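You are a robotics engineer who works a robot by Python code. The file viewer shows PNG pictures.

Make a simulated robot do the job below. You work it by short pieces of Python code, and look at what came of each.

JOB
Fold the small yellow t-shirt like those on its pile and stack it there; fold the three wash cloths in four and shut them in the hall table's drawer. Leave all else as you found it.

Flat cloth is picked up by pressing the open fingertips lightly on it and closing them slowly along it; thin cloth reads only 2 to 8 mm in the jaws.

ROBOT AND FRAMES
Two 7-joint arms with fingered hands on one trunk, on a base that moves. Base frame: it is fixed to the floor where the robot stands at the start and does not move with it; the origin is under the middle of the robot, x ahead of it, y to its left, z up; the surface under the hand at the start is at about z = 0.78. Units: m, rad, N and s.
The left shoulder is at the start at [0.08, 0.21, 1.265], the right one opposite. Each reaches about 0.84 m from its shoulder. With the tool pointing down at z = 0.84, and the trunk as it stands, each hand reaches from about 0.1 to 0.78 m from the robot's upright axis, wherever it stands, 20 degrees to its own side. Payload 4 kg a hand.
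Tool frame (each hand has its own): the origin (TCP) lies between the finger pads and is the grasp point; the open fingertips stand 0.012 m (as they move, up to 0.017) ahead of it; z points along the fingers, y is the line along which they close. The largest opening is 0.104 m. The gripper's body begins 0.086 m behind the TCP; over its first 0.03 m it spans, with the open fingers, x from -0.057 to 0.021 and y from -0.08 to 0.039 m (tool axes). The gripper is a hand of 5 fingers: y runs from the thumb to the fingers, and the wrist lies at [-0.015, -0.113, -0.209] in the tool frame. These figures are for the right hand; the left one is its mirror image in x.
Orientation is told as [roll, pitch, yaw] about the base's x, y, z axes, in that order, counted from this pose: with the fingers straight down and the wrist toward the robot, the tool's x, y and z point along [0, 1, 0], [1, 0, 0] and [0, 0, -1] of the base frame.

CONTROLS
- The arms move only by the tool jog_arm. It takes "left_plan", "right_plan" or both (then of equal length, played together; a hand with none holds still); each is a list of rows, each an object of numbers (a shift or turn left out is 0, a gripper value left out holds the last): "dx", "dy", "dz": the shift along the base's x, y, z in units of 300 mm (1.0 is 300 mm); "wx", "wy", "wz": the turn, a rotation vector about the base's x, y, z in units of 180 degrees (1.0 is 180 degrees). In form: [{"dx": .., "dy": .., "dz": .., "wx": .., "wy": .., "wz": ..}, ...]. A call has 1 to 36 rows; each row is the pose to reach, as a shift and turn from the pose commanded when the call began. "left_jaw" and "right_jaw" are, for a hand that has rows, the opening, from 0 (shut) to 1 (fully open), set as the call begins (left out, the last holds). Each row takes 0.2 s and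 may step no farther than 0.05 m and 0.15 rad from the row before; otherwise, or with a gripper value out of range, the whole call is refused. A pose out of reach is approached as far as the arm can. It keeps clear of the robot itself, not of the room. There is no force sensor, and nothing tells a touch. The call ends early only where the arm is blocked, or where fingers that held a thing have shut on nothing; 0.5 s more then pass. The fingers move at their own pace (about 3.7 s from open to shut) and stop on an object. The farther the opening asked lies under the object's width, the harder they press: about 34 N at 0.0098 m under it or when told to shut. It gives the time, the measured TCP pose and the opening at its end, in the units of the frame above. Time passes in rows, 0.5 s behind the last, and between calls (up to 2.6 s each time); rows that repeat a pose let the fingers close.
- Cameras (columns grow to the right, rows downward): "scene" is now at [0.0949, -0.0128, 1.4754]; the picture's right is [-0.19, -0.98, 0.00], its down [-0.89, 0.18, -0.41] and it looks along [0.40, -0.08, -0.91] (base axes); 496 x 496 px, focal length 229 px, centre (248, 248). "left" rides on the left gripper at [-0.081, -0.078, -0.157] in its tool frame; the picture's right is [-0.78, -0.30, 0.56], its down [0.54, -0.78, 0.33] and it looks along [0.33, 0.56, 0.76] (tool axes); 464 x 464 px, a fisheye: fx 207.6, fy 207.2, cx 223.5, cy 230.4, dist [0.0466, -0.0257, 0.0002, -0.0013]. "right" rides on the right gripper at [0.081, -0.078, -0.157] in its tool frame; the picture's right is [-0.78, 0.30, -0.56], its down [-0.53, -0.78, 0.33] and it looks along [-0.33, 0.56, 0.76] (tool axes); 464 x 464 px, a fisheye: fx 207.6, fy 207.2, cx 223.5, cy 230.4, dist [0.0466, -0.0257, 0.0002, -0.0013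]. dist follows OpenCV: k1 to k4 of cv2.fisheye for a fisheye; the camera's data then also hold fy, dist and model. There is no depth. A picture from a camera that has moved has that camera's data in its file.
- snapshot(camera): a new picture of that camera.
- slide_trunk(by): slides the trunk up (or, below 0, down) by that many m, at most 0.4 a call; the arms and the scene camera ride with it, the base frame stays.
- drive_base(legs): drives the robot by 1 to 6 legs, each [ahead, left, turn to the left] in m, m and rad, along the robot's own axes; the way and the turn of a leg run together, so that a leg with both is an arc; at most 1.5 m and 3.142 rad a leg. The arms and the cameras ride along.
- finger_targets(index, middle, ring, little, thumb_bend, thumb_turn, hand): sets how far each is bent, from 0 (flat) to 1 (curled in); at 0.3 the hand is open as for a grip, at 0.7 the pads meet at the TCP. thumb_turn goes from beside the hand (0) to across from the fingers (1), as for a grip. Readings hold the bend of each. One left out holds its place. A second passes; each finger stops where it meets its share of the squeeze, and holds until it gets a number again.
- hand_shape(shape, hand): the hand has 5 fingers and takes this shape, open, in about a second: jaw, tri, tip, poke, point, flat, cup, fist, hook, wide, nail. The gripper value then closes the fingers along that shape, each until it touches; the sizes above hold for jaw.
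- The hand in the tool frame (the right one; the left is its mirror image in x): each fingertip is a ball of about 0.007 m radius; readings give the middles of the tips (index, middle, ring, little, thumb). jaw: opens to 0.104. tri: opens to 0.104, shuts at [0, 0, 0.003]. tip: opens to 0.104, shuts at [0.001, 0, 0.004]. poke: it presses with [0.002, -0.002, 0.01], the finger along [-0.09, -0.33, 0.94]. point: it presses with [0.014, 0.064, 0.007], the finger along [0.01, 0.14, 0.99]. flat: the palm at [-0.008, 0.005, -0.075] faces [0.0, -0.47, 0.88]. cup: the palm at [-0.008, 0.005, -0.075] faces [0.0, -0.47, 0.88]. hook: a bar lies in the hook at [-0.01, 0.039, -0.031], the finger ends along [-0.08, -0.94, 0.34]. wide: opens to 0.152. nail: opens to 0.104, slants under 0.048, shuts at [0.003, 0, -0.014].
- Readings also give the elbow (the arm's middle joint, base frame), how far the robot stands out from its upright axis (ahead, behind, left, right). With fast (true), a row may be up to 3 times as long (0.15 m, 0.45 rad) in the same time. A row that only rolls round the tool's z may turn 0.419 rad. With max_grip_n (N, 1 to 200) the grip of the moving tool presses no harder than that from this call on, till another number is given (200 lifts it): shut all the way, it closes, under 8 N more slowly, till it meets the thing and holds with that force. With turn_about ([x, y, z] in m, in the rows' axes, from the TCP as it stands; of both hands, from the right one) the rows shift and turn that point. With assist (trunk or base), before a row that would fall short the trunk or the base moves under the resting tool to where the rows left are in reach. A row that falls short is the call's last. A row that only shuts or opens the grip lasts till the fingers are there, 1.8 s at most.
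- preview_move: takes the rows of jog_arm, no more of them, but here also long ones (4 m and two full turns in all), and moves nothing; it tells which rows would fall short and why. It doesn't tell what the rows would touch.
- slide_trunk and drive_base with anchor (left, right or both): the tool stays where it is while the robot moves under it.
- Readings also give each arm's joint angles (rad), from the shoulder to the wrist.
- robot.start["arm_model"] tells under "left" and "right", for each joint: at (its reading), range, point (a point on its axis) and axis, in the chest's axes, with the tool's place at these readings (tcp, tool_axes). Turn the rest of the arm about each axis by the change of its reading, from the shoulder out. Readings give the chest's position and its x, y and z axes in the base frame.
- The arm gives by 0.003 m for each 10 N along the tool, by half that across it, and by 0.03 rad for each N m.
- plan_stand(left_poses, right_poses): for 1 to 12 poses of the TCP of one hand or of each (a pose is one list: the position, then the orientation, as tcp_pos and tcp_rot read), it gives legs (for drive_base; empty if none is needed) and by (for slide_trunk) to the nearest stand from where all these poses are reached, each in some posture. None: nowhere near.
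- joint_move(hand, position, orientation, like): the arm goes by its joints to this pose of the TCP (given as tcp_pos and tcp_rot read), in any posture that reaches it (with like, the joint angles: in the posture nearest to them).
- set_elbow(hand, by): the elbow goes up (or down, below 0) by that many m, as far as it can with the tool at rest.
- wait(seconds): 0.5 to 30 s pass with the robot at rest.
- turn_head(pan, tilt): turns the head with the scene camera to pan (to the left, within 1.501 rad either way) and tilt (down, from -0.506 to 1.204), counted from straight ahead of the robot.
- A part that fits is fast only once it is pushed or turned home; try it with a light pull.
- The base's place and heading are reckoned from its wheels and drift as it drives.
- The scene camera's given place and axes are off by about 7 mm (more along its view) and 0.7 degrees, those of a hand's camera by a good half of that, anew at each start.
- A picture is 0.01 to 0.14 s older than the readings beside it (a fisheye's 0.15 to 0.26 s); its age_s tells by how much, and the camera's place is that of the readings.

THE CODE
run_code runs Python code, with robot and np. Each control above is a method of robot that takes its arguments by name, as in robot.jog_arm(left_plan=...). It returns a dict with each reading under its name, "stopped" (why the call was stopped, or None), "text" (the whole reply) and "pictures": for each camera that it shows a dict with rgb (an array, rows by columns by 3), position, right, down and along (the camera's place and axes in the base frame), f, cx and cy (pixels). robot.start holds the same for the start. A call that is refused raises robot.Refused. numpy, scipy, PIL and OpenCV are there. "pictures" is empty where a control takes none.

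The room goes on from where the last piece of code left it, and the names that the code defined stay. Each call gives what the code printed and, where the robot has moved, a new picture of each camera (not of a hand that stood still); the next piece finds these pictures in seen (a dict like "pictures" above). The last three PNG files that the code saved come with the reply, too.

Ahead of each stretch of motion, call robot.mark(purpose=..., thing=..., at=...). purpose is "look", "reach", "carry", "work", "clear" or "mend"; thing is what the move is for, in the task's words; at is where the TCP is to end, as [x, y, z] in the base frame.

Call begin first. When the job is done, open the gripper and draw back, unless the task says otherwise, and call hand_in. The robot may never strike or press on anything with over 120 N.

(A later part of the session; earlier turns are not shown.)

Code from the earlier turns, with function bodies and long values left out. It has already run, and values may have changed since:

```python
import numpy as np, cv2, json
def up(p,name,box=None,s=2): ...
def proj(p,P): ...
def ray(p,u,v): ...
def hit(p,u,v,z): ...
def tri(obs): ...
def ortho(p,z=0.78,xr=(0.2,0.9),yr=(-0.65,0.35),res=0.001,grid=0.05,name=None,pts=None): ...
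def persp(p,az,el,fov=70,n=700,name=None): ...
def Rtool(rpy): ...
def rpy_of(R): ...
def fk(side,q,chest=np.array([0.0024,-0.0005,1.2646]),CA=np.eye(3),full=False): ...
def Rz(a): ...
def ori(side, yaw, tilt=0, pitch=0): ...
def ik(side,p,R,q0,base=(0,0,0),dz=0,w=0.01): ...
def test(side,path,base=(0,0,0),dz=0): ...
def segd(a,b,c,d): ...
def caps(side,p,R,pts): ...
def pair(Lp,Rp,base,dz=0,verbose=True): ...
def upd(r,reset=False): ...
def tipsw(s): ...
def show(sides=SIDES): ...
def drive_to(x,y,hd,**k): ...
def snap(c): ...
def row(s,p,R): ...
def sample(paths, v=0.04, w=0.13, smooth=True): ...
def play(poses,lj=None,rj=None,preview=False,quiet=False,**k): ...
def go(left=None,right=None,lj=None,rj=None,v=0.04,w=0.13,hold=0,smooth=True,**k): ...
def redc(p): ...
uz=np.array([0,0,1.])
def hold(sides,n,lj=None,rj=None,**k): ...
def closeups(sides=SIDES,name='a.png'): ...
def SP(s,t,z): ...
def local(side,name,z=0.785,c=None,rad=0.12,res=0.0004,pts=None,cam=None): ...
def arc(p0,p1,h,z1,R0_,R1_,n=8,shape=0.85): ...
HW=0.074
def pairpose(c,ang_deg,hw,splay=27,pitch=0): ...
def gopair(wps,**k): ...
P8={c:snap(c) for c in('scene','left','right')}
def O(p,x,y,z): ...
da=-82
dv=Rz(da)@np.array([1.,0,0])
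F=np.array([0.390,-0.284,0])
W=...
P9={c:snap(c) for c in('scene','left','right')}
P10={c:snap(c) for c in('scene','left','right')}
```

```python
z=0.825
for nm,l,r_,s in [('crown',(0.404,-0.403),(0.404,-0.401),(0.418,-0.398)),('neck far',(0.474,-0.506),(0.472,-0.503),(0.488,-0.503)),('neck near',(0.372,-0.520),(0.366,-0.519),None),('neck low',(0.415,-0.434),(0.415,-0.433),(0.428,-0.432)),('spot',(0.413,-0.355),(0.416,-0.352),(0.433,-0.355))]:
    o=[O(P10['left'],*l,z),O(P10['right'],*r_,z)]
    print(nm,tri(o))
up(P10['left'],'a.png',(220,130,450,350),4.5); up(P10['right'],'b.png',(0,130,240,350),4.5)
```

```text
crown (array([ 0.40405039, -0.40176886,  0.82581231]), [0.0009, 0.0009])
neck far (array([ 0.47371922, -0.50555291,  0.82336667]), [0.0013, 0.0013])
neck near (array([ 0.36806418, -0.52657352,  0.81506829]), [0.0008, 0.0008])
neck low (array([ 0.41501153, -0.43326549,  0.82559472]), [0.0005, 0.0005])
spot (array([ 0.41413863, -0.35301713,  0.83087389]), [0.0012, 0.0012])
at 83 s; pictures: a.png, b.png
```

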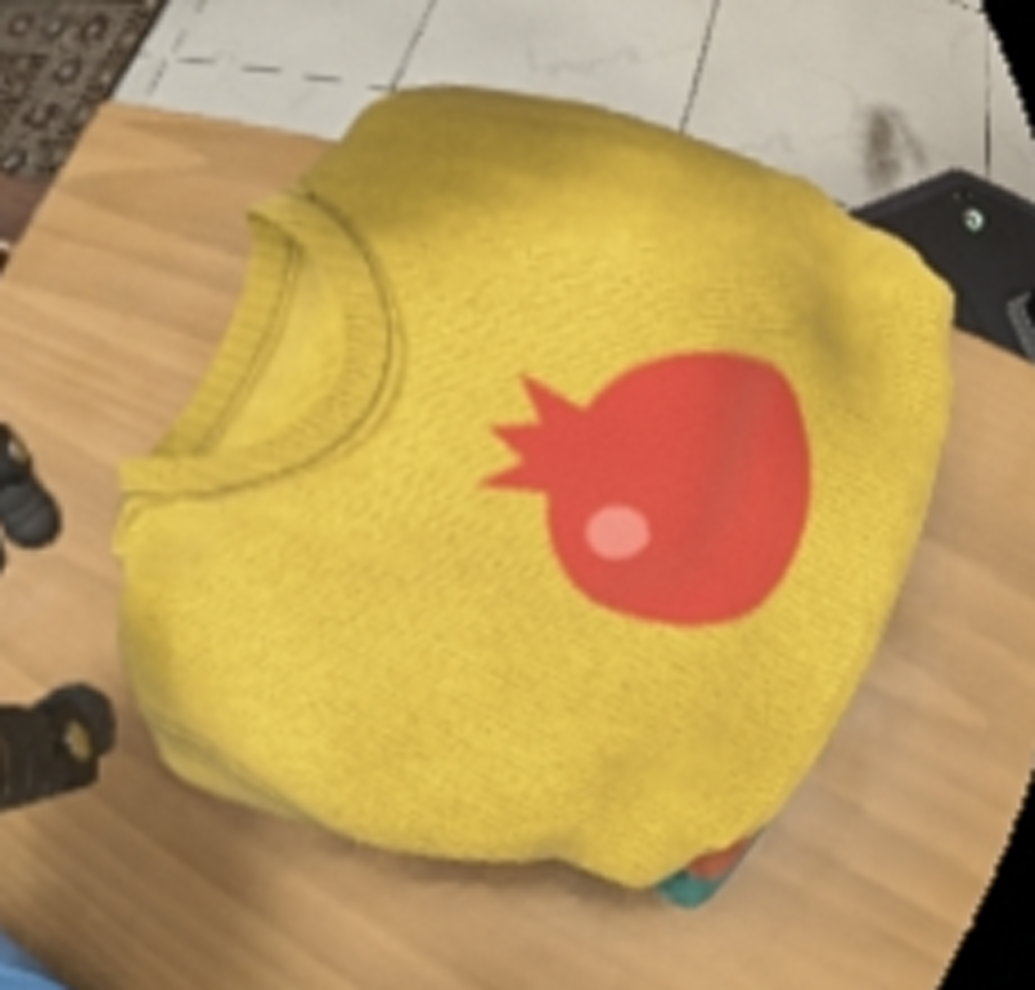

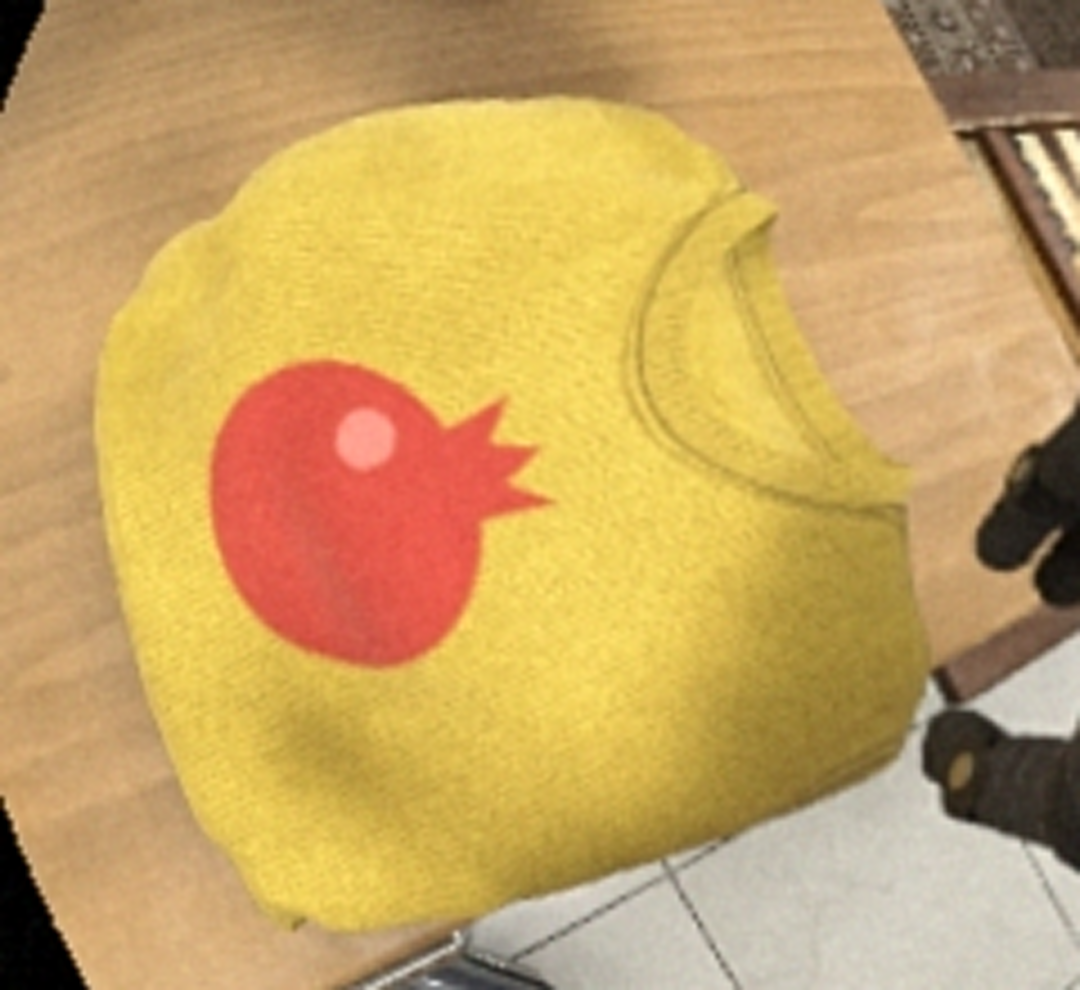

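```python
base=(0.02,-0.28,7)
pair([((0.337,-0.483,0.825),ori('left',-82,0)),((0.31,-0.29,0.93),ori('left',-82,0)),((0.283,-0.097,0.80),ori('left',-82,0))],
     [((0.494,-0.462,0.825),ori('right',90,0)),((0.467,-0.268,0.93),ori('right',90,0)),((0.44,-0.075,0.80),ori('right',90,0))],base)
robot.mark(purpose="mend",thing="small yellow t-shirt",at=[0.494,-0.462,0.825])
r=drive_to(*base)
r=robot.turn_head(pan=-0.1,tilt=1.1); upd(r)
RL=ori('left',-82,0); RR=ori('right',92,0)
wl=[([0.40,-0.30,0.93],ori('left',-60,0)),([0.337,-0.478,0.89],RL),([0.337,-0.483,0.86],RL)]
wr=[([0.53,-0.44,0.93],ori('right',50,0)),([0.494,-0.46,0.89],RR),([0.494,-0.462,0.86],RR)]
r=go(left=wl,right=wr,preview=True)
```

```text
gap -0.014 | l e0.000 a0.00 ext0.47 q6 -0.89 elb[ 0.26 -0.08  1.03] | r e0.000 a0.00 ext0.46 q6 -1.84 elb[ 0.23 -0.49  0.98]
  gap 0.048 | l e0.000 a0.00 ext0.29 q6 -1.21 elb[0.21 0.09 1.05] | r e0.000 a0.00 ext0.39 q6 -1.81 elb[ 0.23 -0.44  0.99]
  gap 0.050 | l e0.000 a0.00 ext0.34 q6 -0.89 elb[0.05 0.18 1.09] | r e0.000 a0.00 ext0.51 q6 -1.13 elb[ 0.23 -0.39  1.  ]
t 85.7 stopped None base [0.0152, -0.2774, 0.122] chest z 1.2656
  left [ 0.5731 -0.0887  0.9302] dev mm [0. 0. 0.] rot dev [0. 0. 0.] open 0.0329 tip bottom z [0.9192 0.9198 0.923  0.9356 0.9204] elb [0.26 0.11 1.1 ]
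  right [ 0.4622 -0.2554  0.9302] dev mm [0. 0. 0.] rot dev [0. 0. 0.] open 0.0317 tip bottom z [0.9195 0.9189 0.9231 0.9351 0.9201] elb [ 0.17 -0.44  0.97]
14 rows: every row is in reach
left fingertips at the last pose, as now bent (base frame): [[0.335, -0.507, 0.856], [0.352, -0.504, 0.856], [0.368, -0.502, 0.86], [0.384, -0.502, 0.872], [0.334, -0.459, 0.857]]
right fingertips at the last pose, as now bent (base frame): [[0.487, -0.439, 0.856], [0.504, -0.439, 0.856], [0.52, -0.438, 0.86], [0.535, -0.435, 0.872], [0.495, -0.486, 0.857]]
at 87 s; pictures: scene, right, left
```

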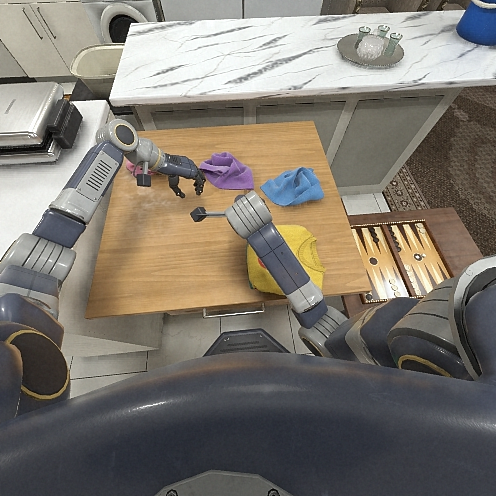

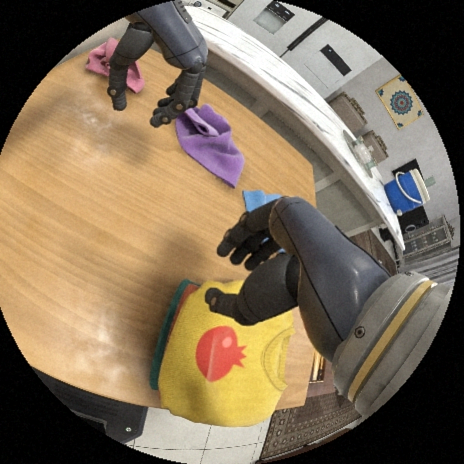

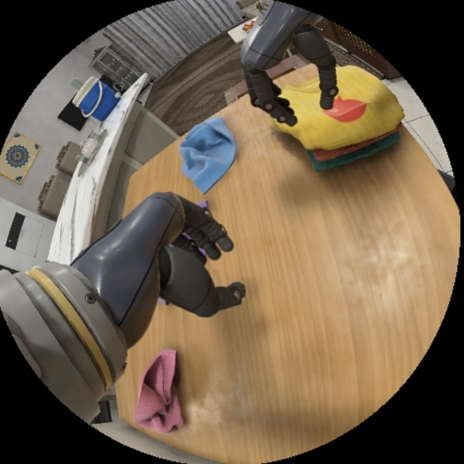

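```python
r=go(left=wl,right=wr,lj=0.28,rj=0.28)
local('left','a.png',z=0.818,rad=0.14); local('right','b.png',z=0.818,rad=0.14)
```

```text
t 90.7 stopped None base [0.0152, -0.2774, 0.122] chest z 1.2656
  left [ 0.3382 -0.4832  0.8606] dev mm [ 1.2 -0.2  0.6] rot dev [0.003 0.005 0.005] open 0.0286 tip bottom z [0.8493 0.8501 0.853  0.8649 0.8503] elb [ 0.28 -0.07  1.05]
  right [ 0.4945 -0.4616  0.8598] dev mm [ 0.5  0.4 -0.2] rot dev [-0.     0.002  0.   ] open 0.0305 tip bottom z [0.8483 0.8487 0.8532 0.8647 0.8502] elb [ 0.23 -0.49  0.99]
at 91 s; pictures: scene, right, left, a.png, b.png
```

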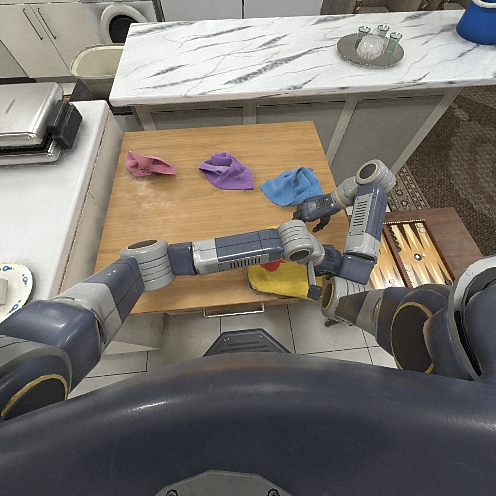

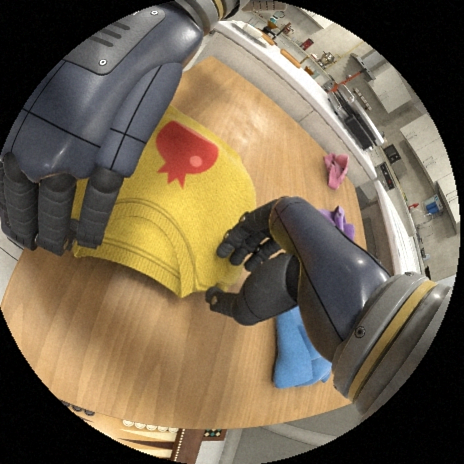

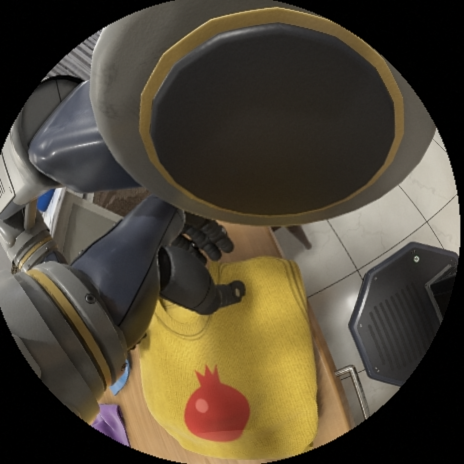

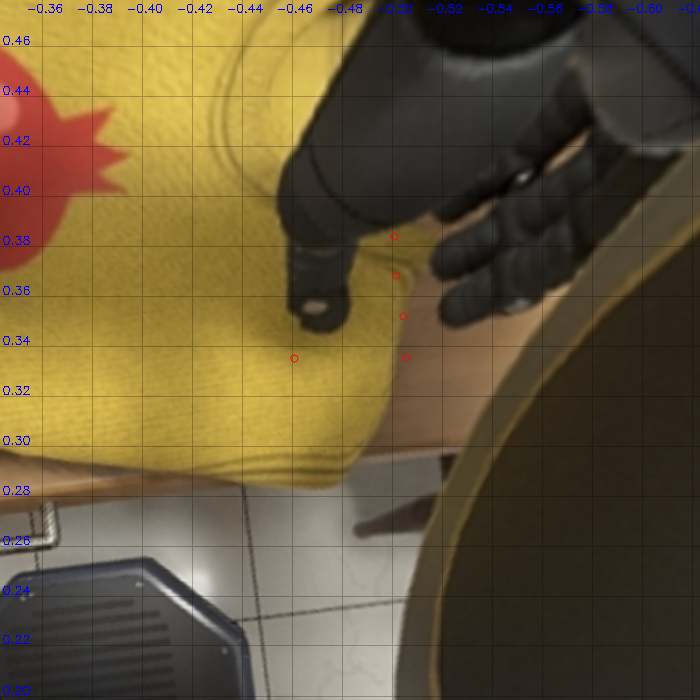

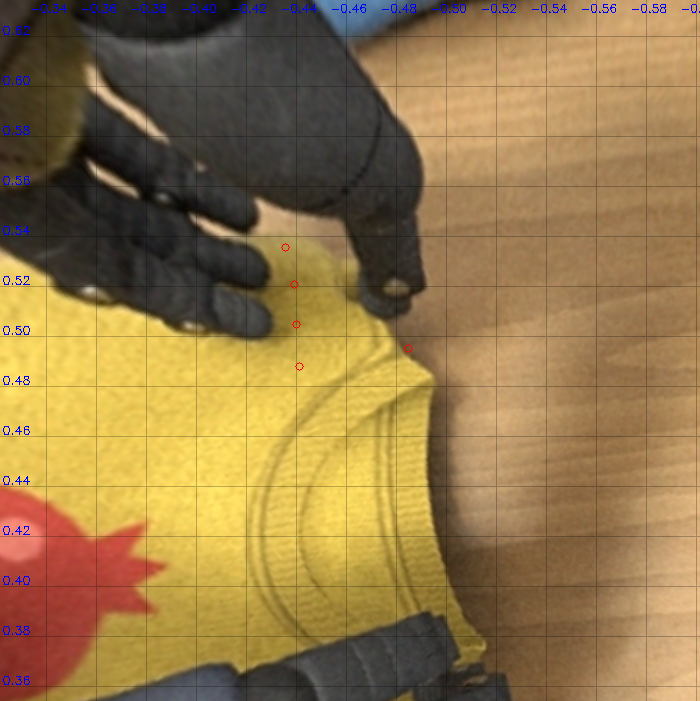

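```python
gL=np.array([0.342,-0.476,0.822]); gR=np.array([0.499,-0.452,0.822])
r=go(left=[(gL+0.015*uz,RL),(gL,RL)],right=[(gR+0.015*uz,RR),(gR,RR)],v=[0.012,0.006])
closeups()
```

```text
t 92.2 stopped None base [0.0152, -0.2776, 0.122] chest z 1.2652
  left [ 0.3416 -0.479   0.8257] dev mm [-0.4 -3.   3.7] rot dev [-0.     0.003 -0.002] open 0.0276 tip bottom z [0.8145 0.8153 0.8182 0.8302 0.817 ] elb [ 0.27 -0.07  1.04]
  right [ 0.5023 -0.4531  0.8278] dev mm [ 3.3 -1.1  5.8] rot dev [ 0.005 -0.007 -0.004] open 0.0283 tip bottom z [0.8176 0.8166 0.8216 0.8332 0.8181] elb [ 0.23 -0.49  0.98]
at 93 s; pictures: scene, right, left, a.png
```

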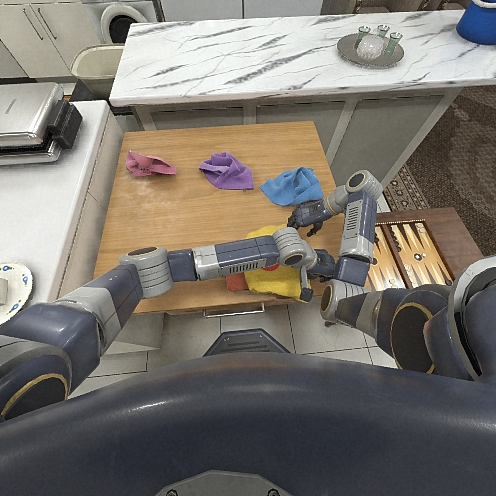

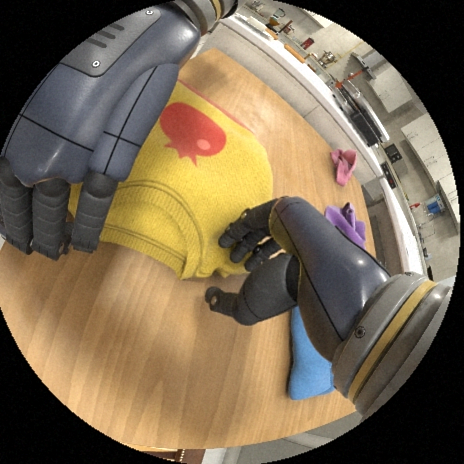

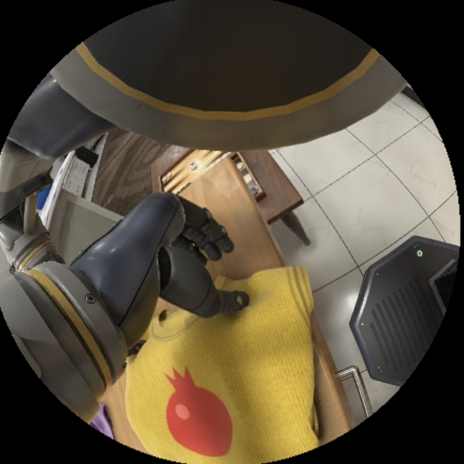

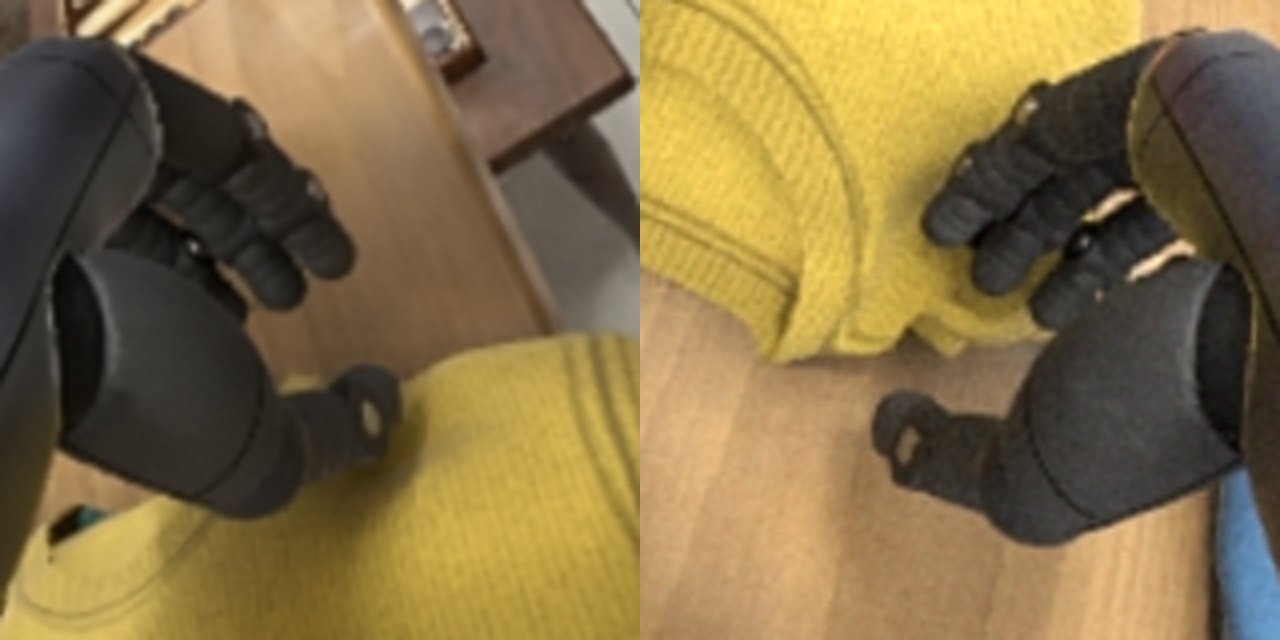

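```python
P11={c:snap(c) for c in('scene','left','right')}
for c,n in zip(('scene','left','right'),'abc'): ortho(P11[c],z=0.815,xr=(0.2,0.62),yr=(-0.62,-0.14),res=0.0006,name=n+'.png',grid=0.02,pts=np.vstack([tipsw('left'),tipsw('right')]))
```

```text
at 94 s; pictures: a.png, b.png, c.png
```

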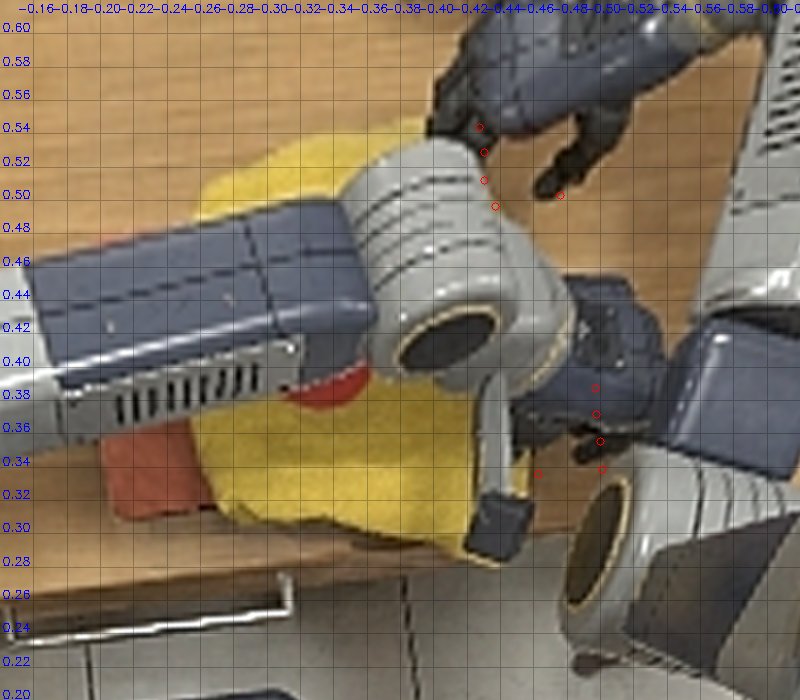

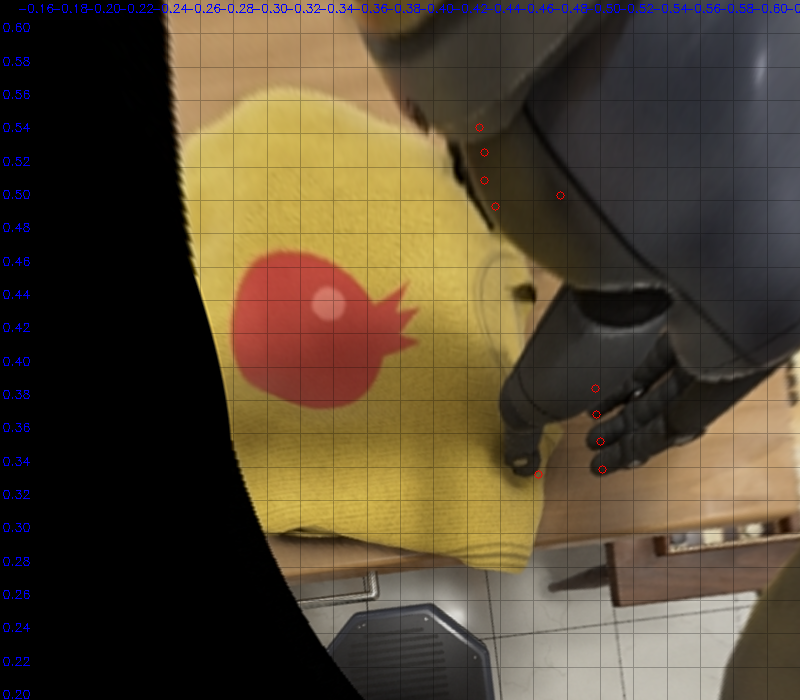

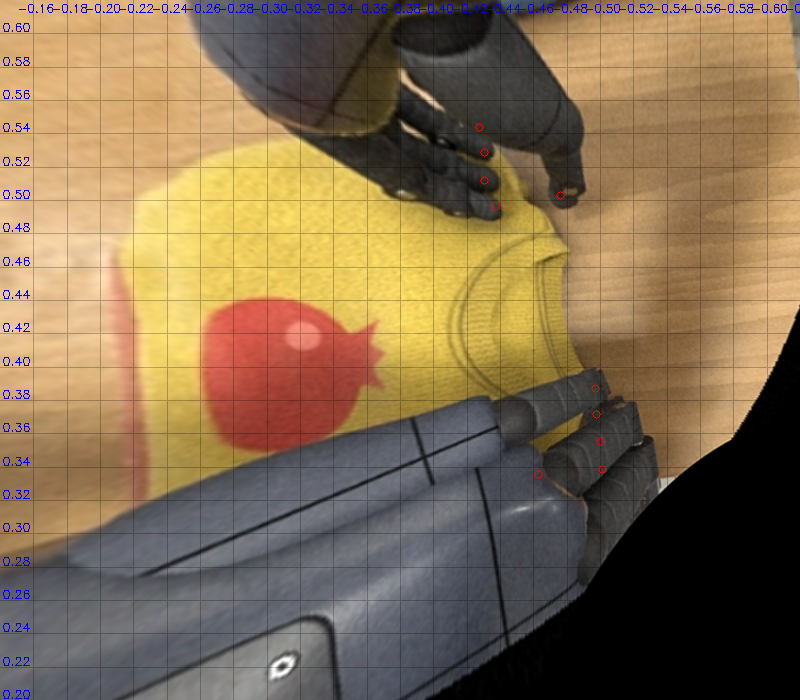

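```python
robot.mark(purpose="mend",thing="pile of t-shirts",at=[0.50,-0.50,0.93])
r=go(left=[(gL+0.03*uz,RL),([0.35,-0.42,0.91],RL),([0.38,-0.12,0.93],ori('left',-45,0))],right=[(gR+0.03*uz,RR),([0.50,-0.46,0.91],RR),([0.50,-0.53,0.93],ori('right',50,0))],v=[0.01,0.025,0.04])
P12={c:snap(c) for c in('scene','left','right')}
for c,n in zip(('scene','left','right'),'abc'): ortho(P12[c],z=0.81,xr=(0.2,0.62),yr=(-0.62,-0.14),res=0.0006,name=n+'.png',grid=0.02)
```

```text
t 97.5 stopped None base [0.0151, -0.2774, 0.122] chest z 1.2659
  left [ 0.3804 -0.1197  0.9306] dev mm [0.4 0.3 0.6] rot dev [ 0.001  0.004 -0.006] open 0.0307 tip bottom z [0.9193 0.9201 0.9231 0.935  0.9204] elb [0.07 0.12 1.02]
  right [ 0.5    -0.5296  0.93  ] dev mm [0.  0.4 0. ] rot dev [0.    0.004 0.   ] open 0.0298 tip bottom z [0.9185 0.9195 0.9234 0.9348 0.9204] elb [ 0.21 -0.5   0.98]
at 97 s; pictures: scene, right, left, a.png, b.png, c.png
```

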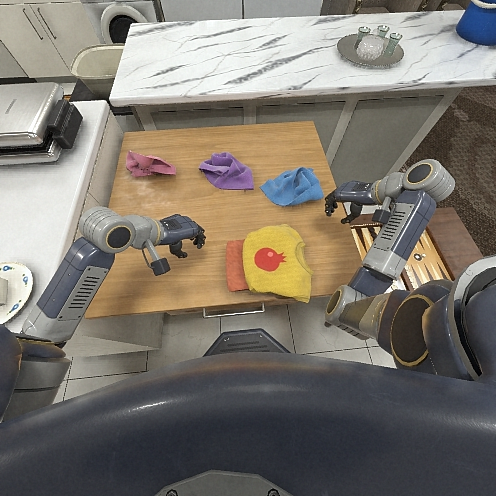

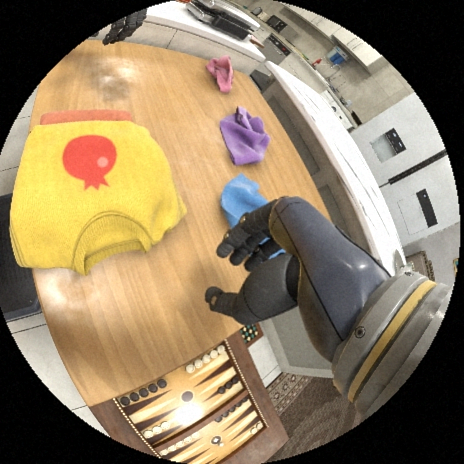

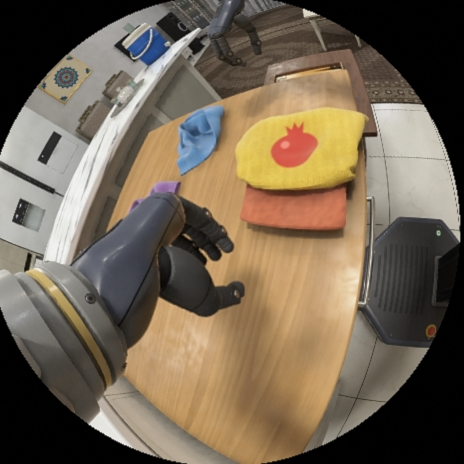

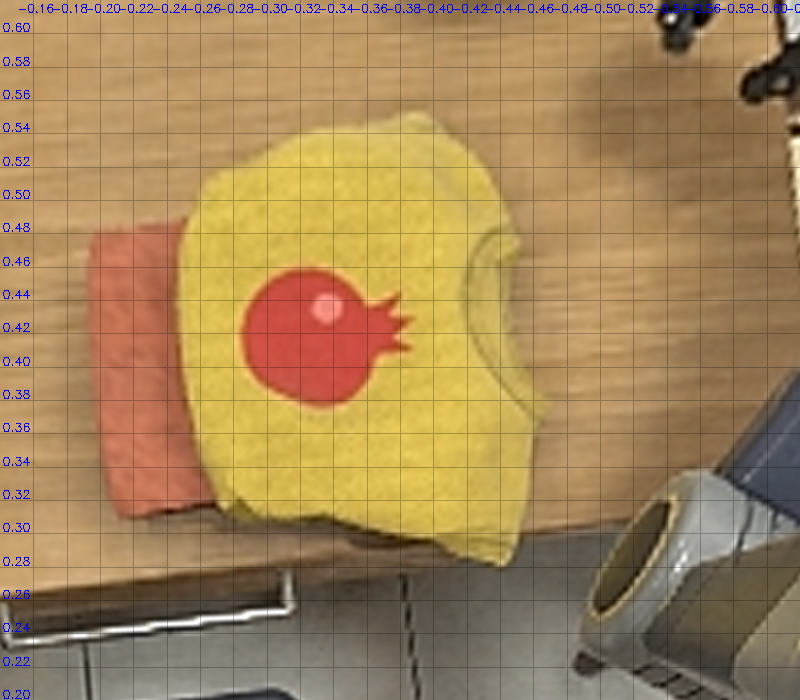

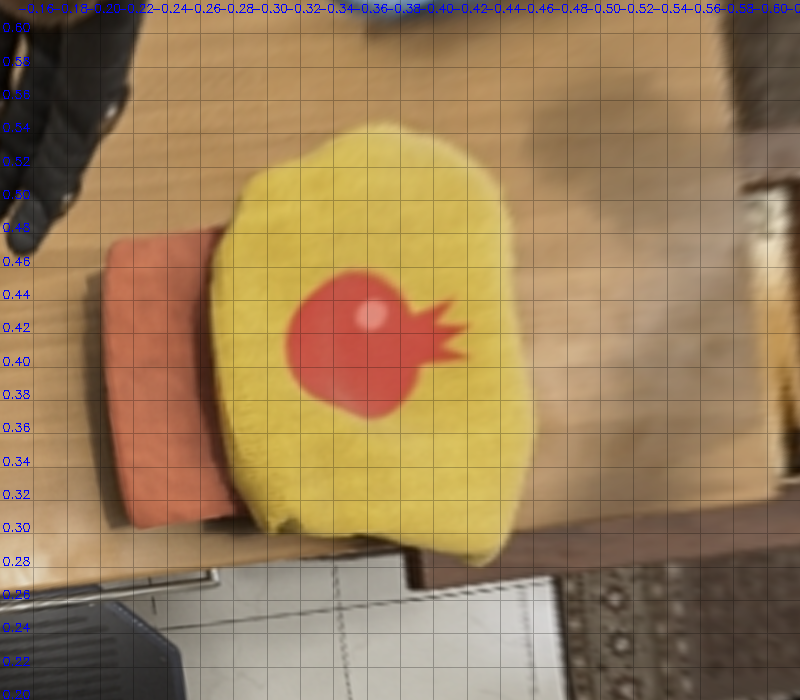

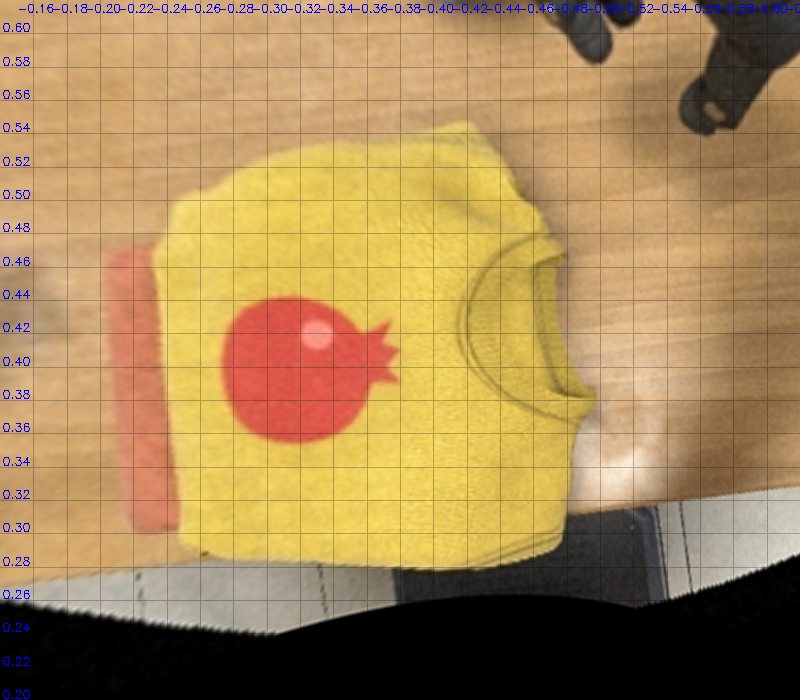

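```python
up(P12['left'],'a.png',(220,90,380,250),6); up(P12['right'],'b.png',(0,90,210,300),5); up(P12['scene'],'c.png',(210,210,330,320),8)
print(tri([O(P12['scene'],0.31,-0.212,.81),O(P12['left'],0.304,-0.222,.81),O(P12['right'],0.30,-0.222,.81)]))
print(tri([O(P12['scene'],0.478,-0.195,.81),O(P12['left'],0.473,-0.206,.81),O(P12['right'],0.468,-0.205,.81)]))
print('crown',tri([O(P12['left'],0.423,-0.423,.81),O(P12['right'],0.410,-0.380,.81)]))
print('neck',tri([O(P12['scene'],0.374,-0.470,.81),O(P12['right'],0.382,-0.498,.81)]),tri([O(P12['scene'],0.47,-0.452,.81),O(P12['right'],0.467,-0.481,.81)]))
```

```text
(array([ 0.30409229, -0.21834411,  0.81255104]), [0.0078, 0.0026, 0.006])
(array([ 0.47156153, -0.20139323,  0.81214224]), [0.0075, 0.0039, 0.0051])
crown (array([ 0.40824983, -0.39477583,  0.83617975]), [0.0003, 0.0003])
neck (array([ 0.3858512 , -0.48716704,  0.7660805 ]), [0.0066, 0.0066]) (array([ 0.48779236, -0.46739064,  0.7617885 ]), [0.0075, 0.0075])
at 97 s; pictures: a.png, b.png, c.png
```

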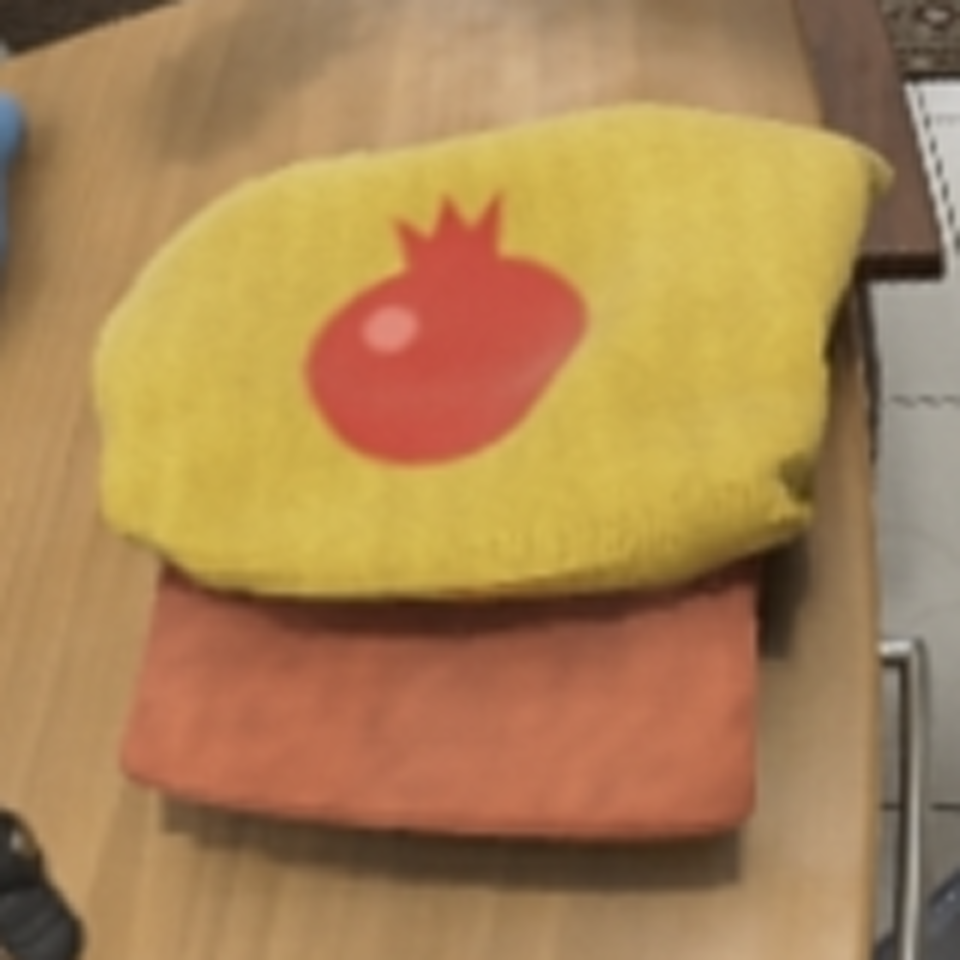

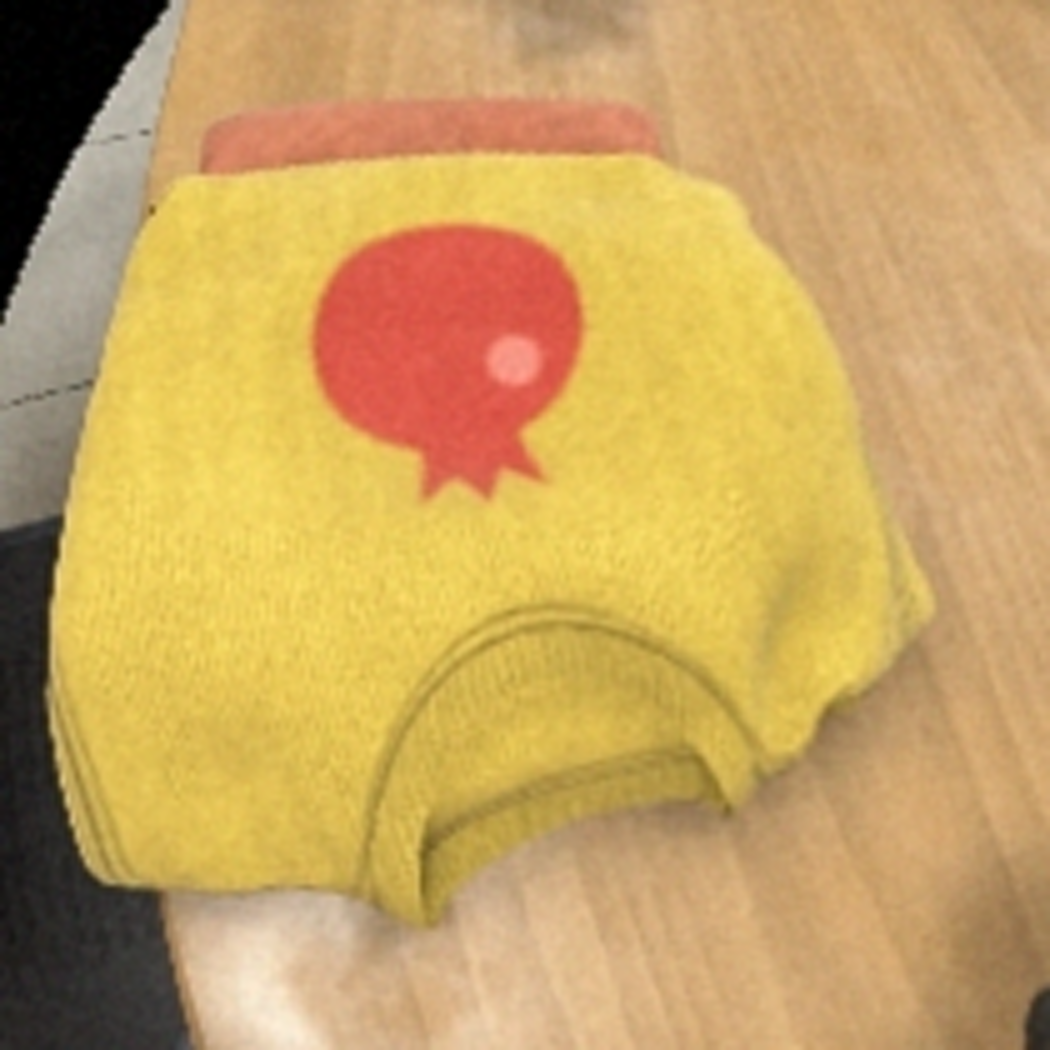

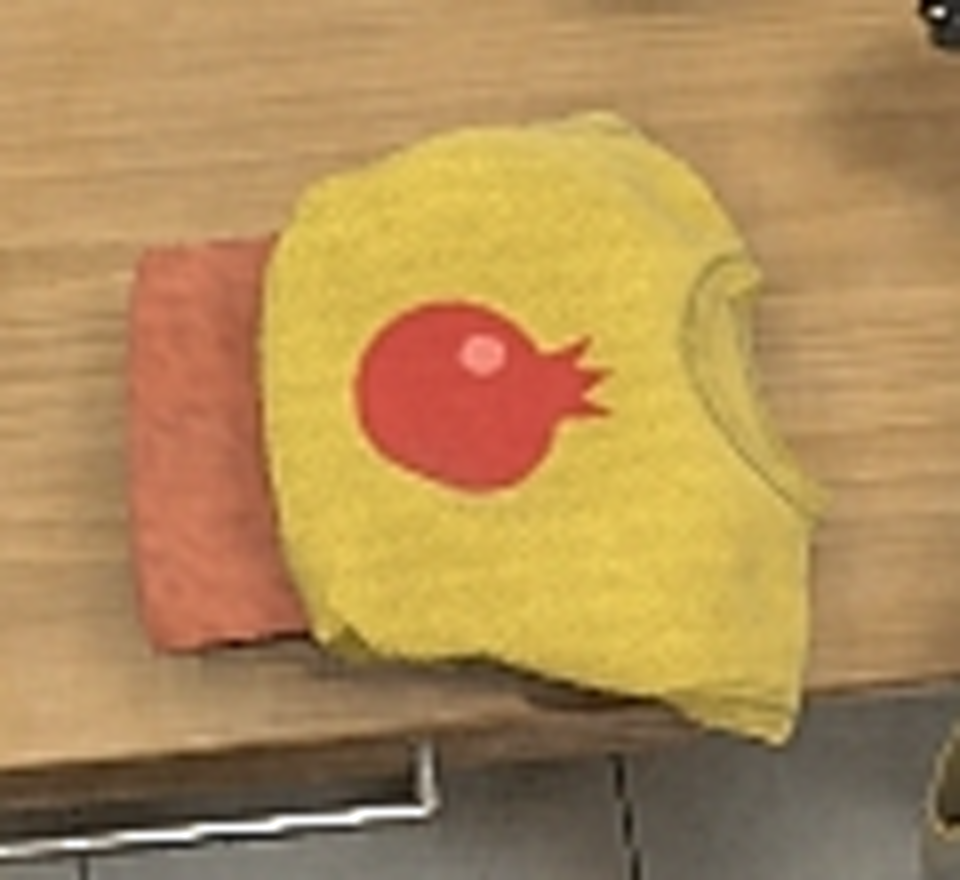

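```python
RP=ori('left',-83,0,35); dv=Rz(-83)@np.array([1.,0,0])
E=np.array([0.377,-0.207,0.8025])
robot.mark(purpose="mend",thing="pile of t-shirts",at=list(E+0.06*dv))
wl=[(E-0.06*dv+0.04*uz,RP),(E-0.03*dv,RP)]
r=go(left=wl+[(E+0.06*dv,RP)],preview=True)
r=go(left=wl,lj=0.03,v=[0.03,0.015])
print(tipsw('left'))
p=snap('left'); up(p,'a.png',(130,130,370,370),4)
```

```text
11 rows: every row is in reach
left fingertips at the last pose, as now bent (base frame): [[0.381, -0.288, 0.812], [0.398, -0.286, 0.812], [0.414, -0.281, 0.815], [0.429, -0.274, 0.826], [0.384, -0.25, 0.787]]
t 100.1 stopped None base [0.0152, -0.2774, 0.122] chest z 1.2651
  left [ 0.3745 -0.1768  0.8027] dev mm [1.2 0.4 0.2] rot dev [0.001 0.006 0.002] open 0.0038 tip bottom z [0.7976 0.7972 0.8011 0.8113 0.7871] elb [0.08 0.07 0.99]
[[ 0.37019217 -0.18744399  0.80460735]
 [ 0.38645177 -0.18450402  0.80424384]
 [ 0.40204687 -0.18088626  0.80811223]
 [ 0.41704176 -0.1737712   0.81828765]
 [ 0.37405526 -0.1711938   0.79414706]]
at 100 s; pictures: scene, left, a.png
```

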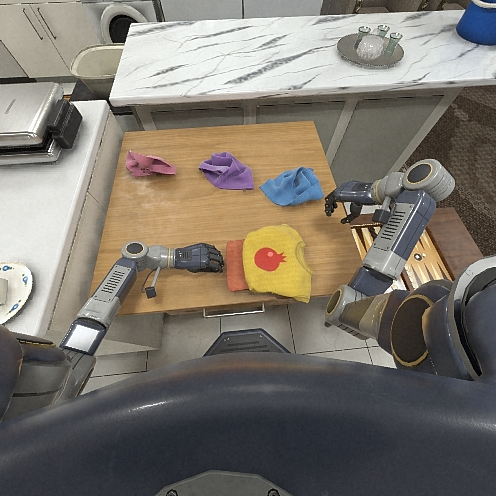

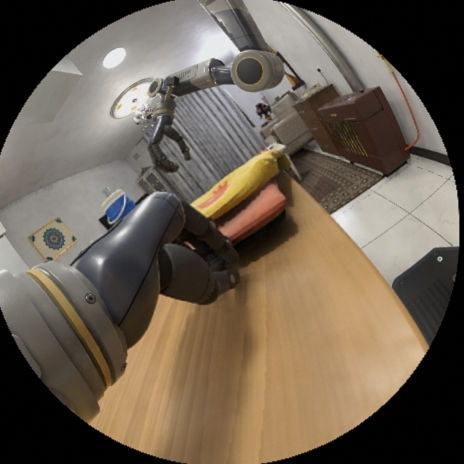

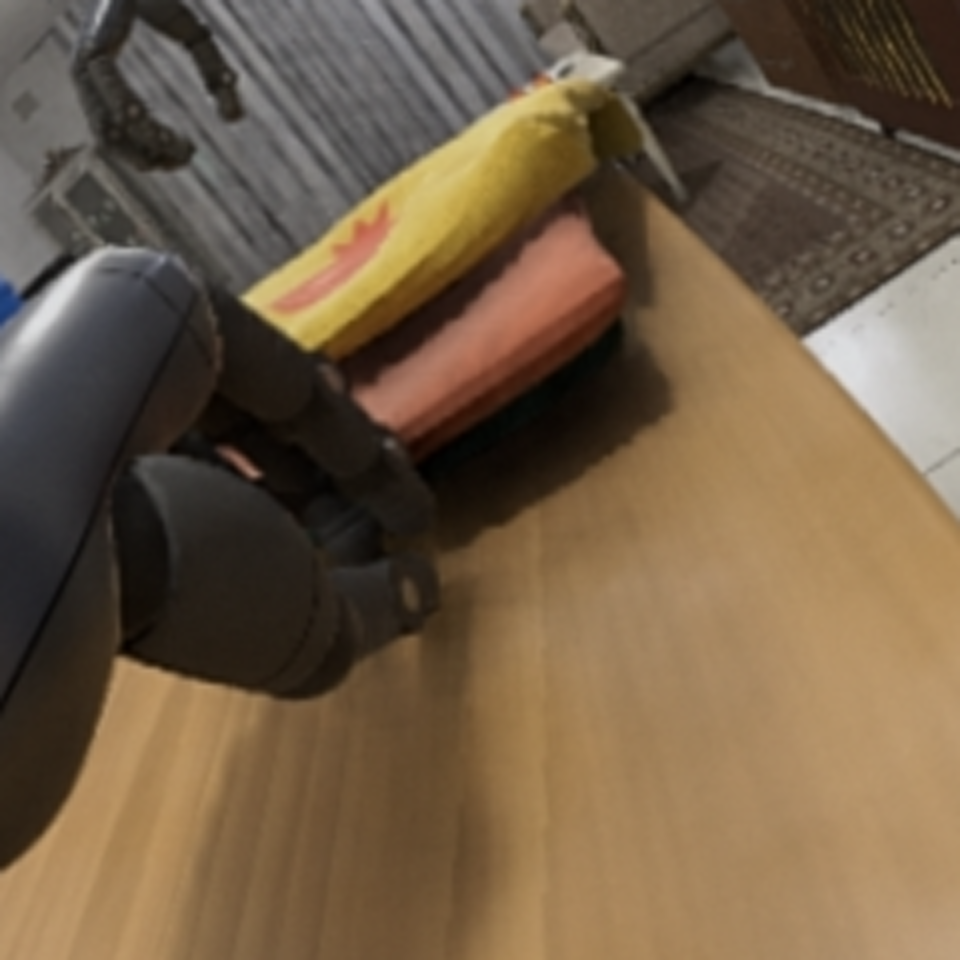

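```python
for uv in [(620,335),(520,415),(450,465)]: print('teal',hit(p,130+uv[0]/4,130+uv[1]/4,0.782))
for uv in [(612,265),(622,310),(560,300),(580,350)]:
    d=ray(p,130+uv[0]/4,130+uv[1]/4); o=p['position']; t=((np.array([0.388,-0.208,0])-o)@dv)/(d@dv); print('orange',o+t*d)
```

```text
teal [ 0.31731986 -0.26237676  0.782     ]
teal [ 0.35378944 -0.24865376  0.782     ]
teal [ 0.37942378 -0.24204697  0.782     ]
orange [ 0.3014057  -0.21863244  0.81904412]
orange [ 0.30545879 -0.21813479  0.8080473 ]
orange [ 0.31622233 -0.21681319  0.81905222]
orange [ 0.31935813 -0.21642816  0.80531938]
at 100 s; pictures: none, as the robot has not moved
```

```python
E=np.array([0.377,-0.207,0.807])
r=go(left=[(E-0.02*dv,RP),(E+0.025*dv,RP)],lj=0.0,v=0.006)
p=snap('left'); up(p,'a.png',(130,130,370,370),4)
ortho(snap('scene'),z=0.812,xr=(0.2,0.62),yr=(-0.62,-0.14),res=0.0006,name='b.png',grid=0.02)
ortho(p,z=0.782,xr=(0.25,0.5),yr=(-0.45,-0.18),res=0.0004,name='c.png',grid=0.02)
```

```text
t 102.3 stopped None base [0.0152, -0.2773, 0.122] chest z 1.265
  left [ 0.3809 -0.2312  0.8077] dev mm [0.9 0.6 0.7] rot dev [ 0.    -0.002 -0.   ] open 0.0 tip bottom z [0.8002 0.8005 0.8039 0.8139 0.7966] elb [0.09 0.06 0.99]
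at 102 s; pictures: scene, left, a.png, b.png, c.png
```

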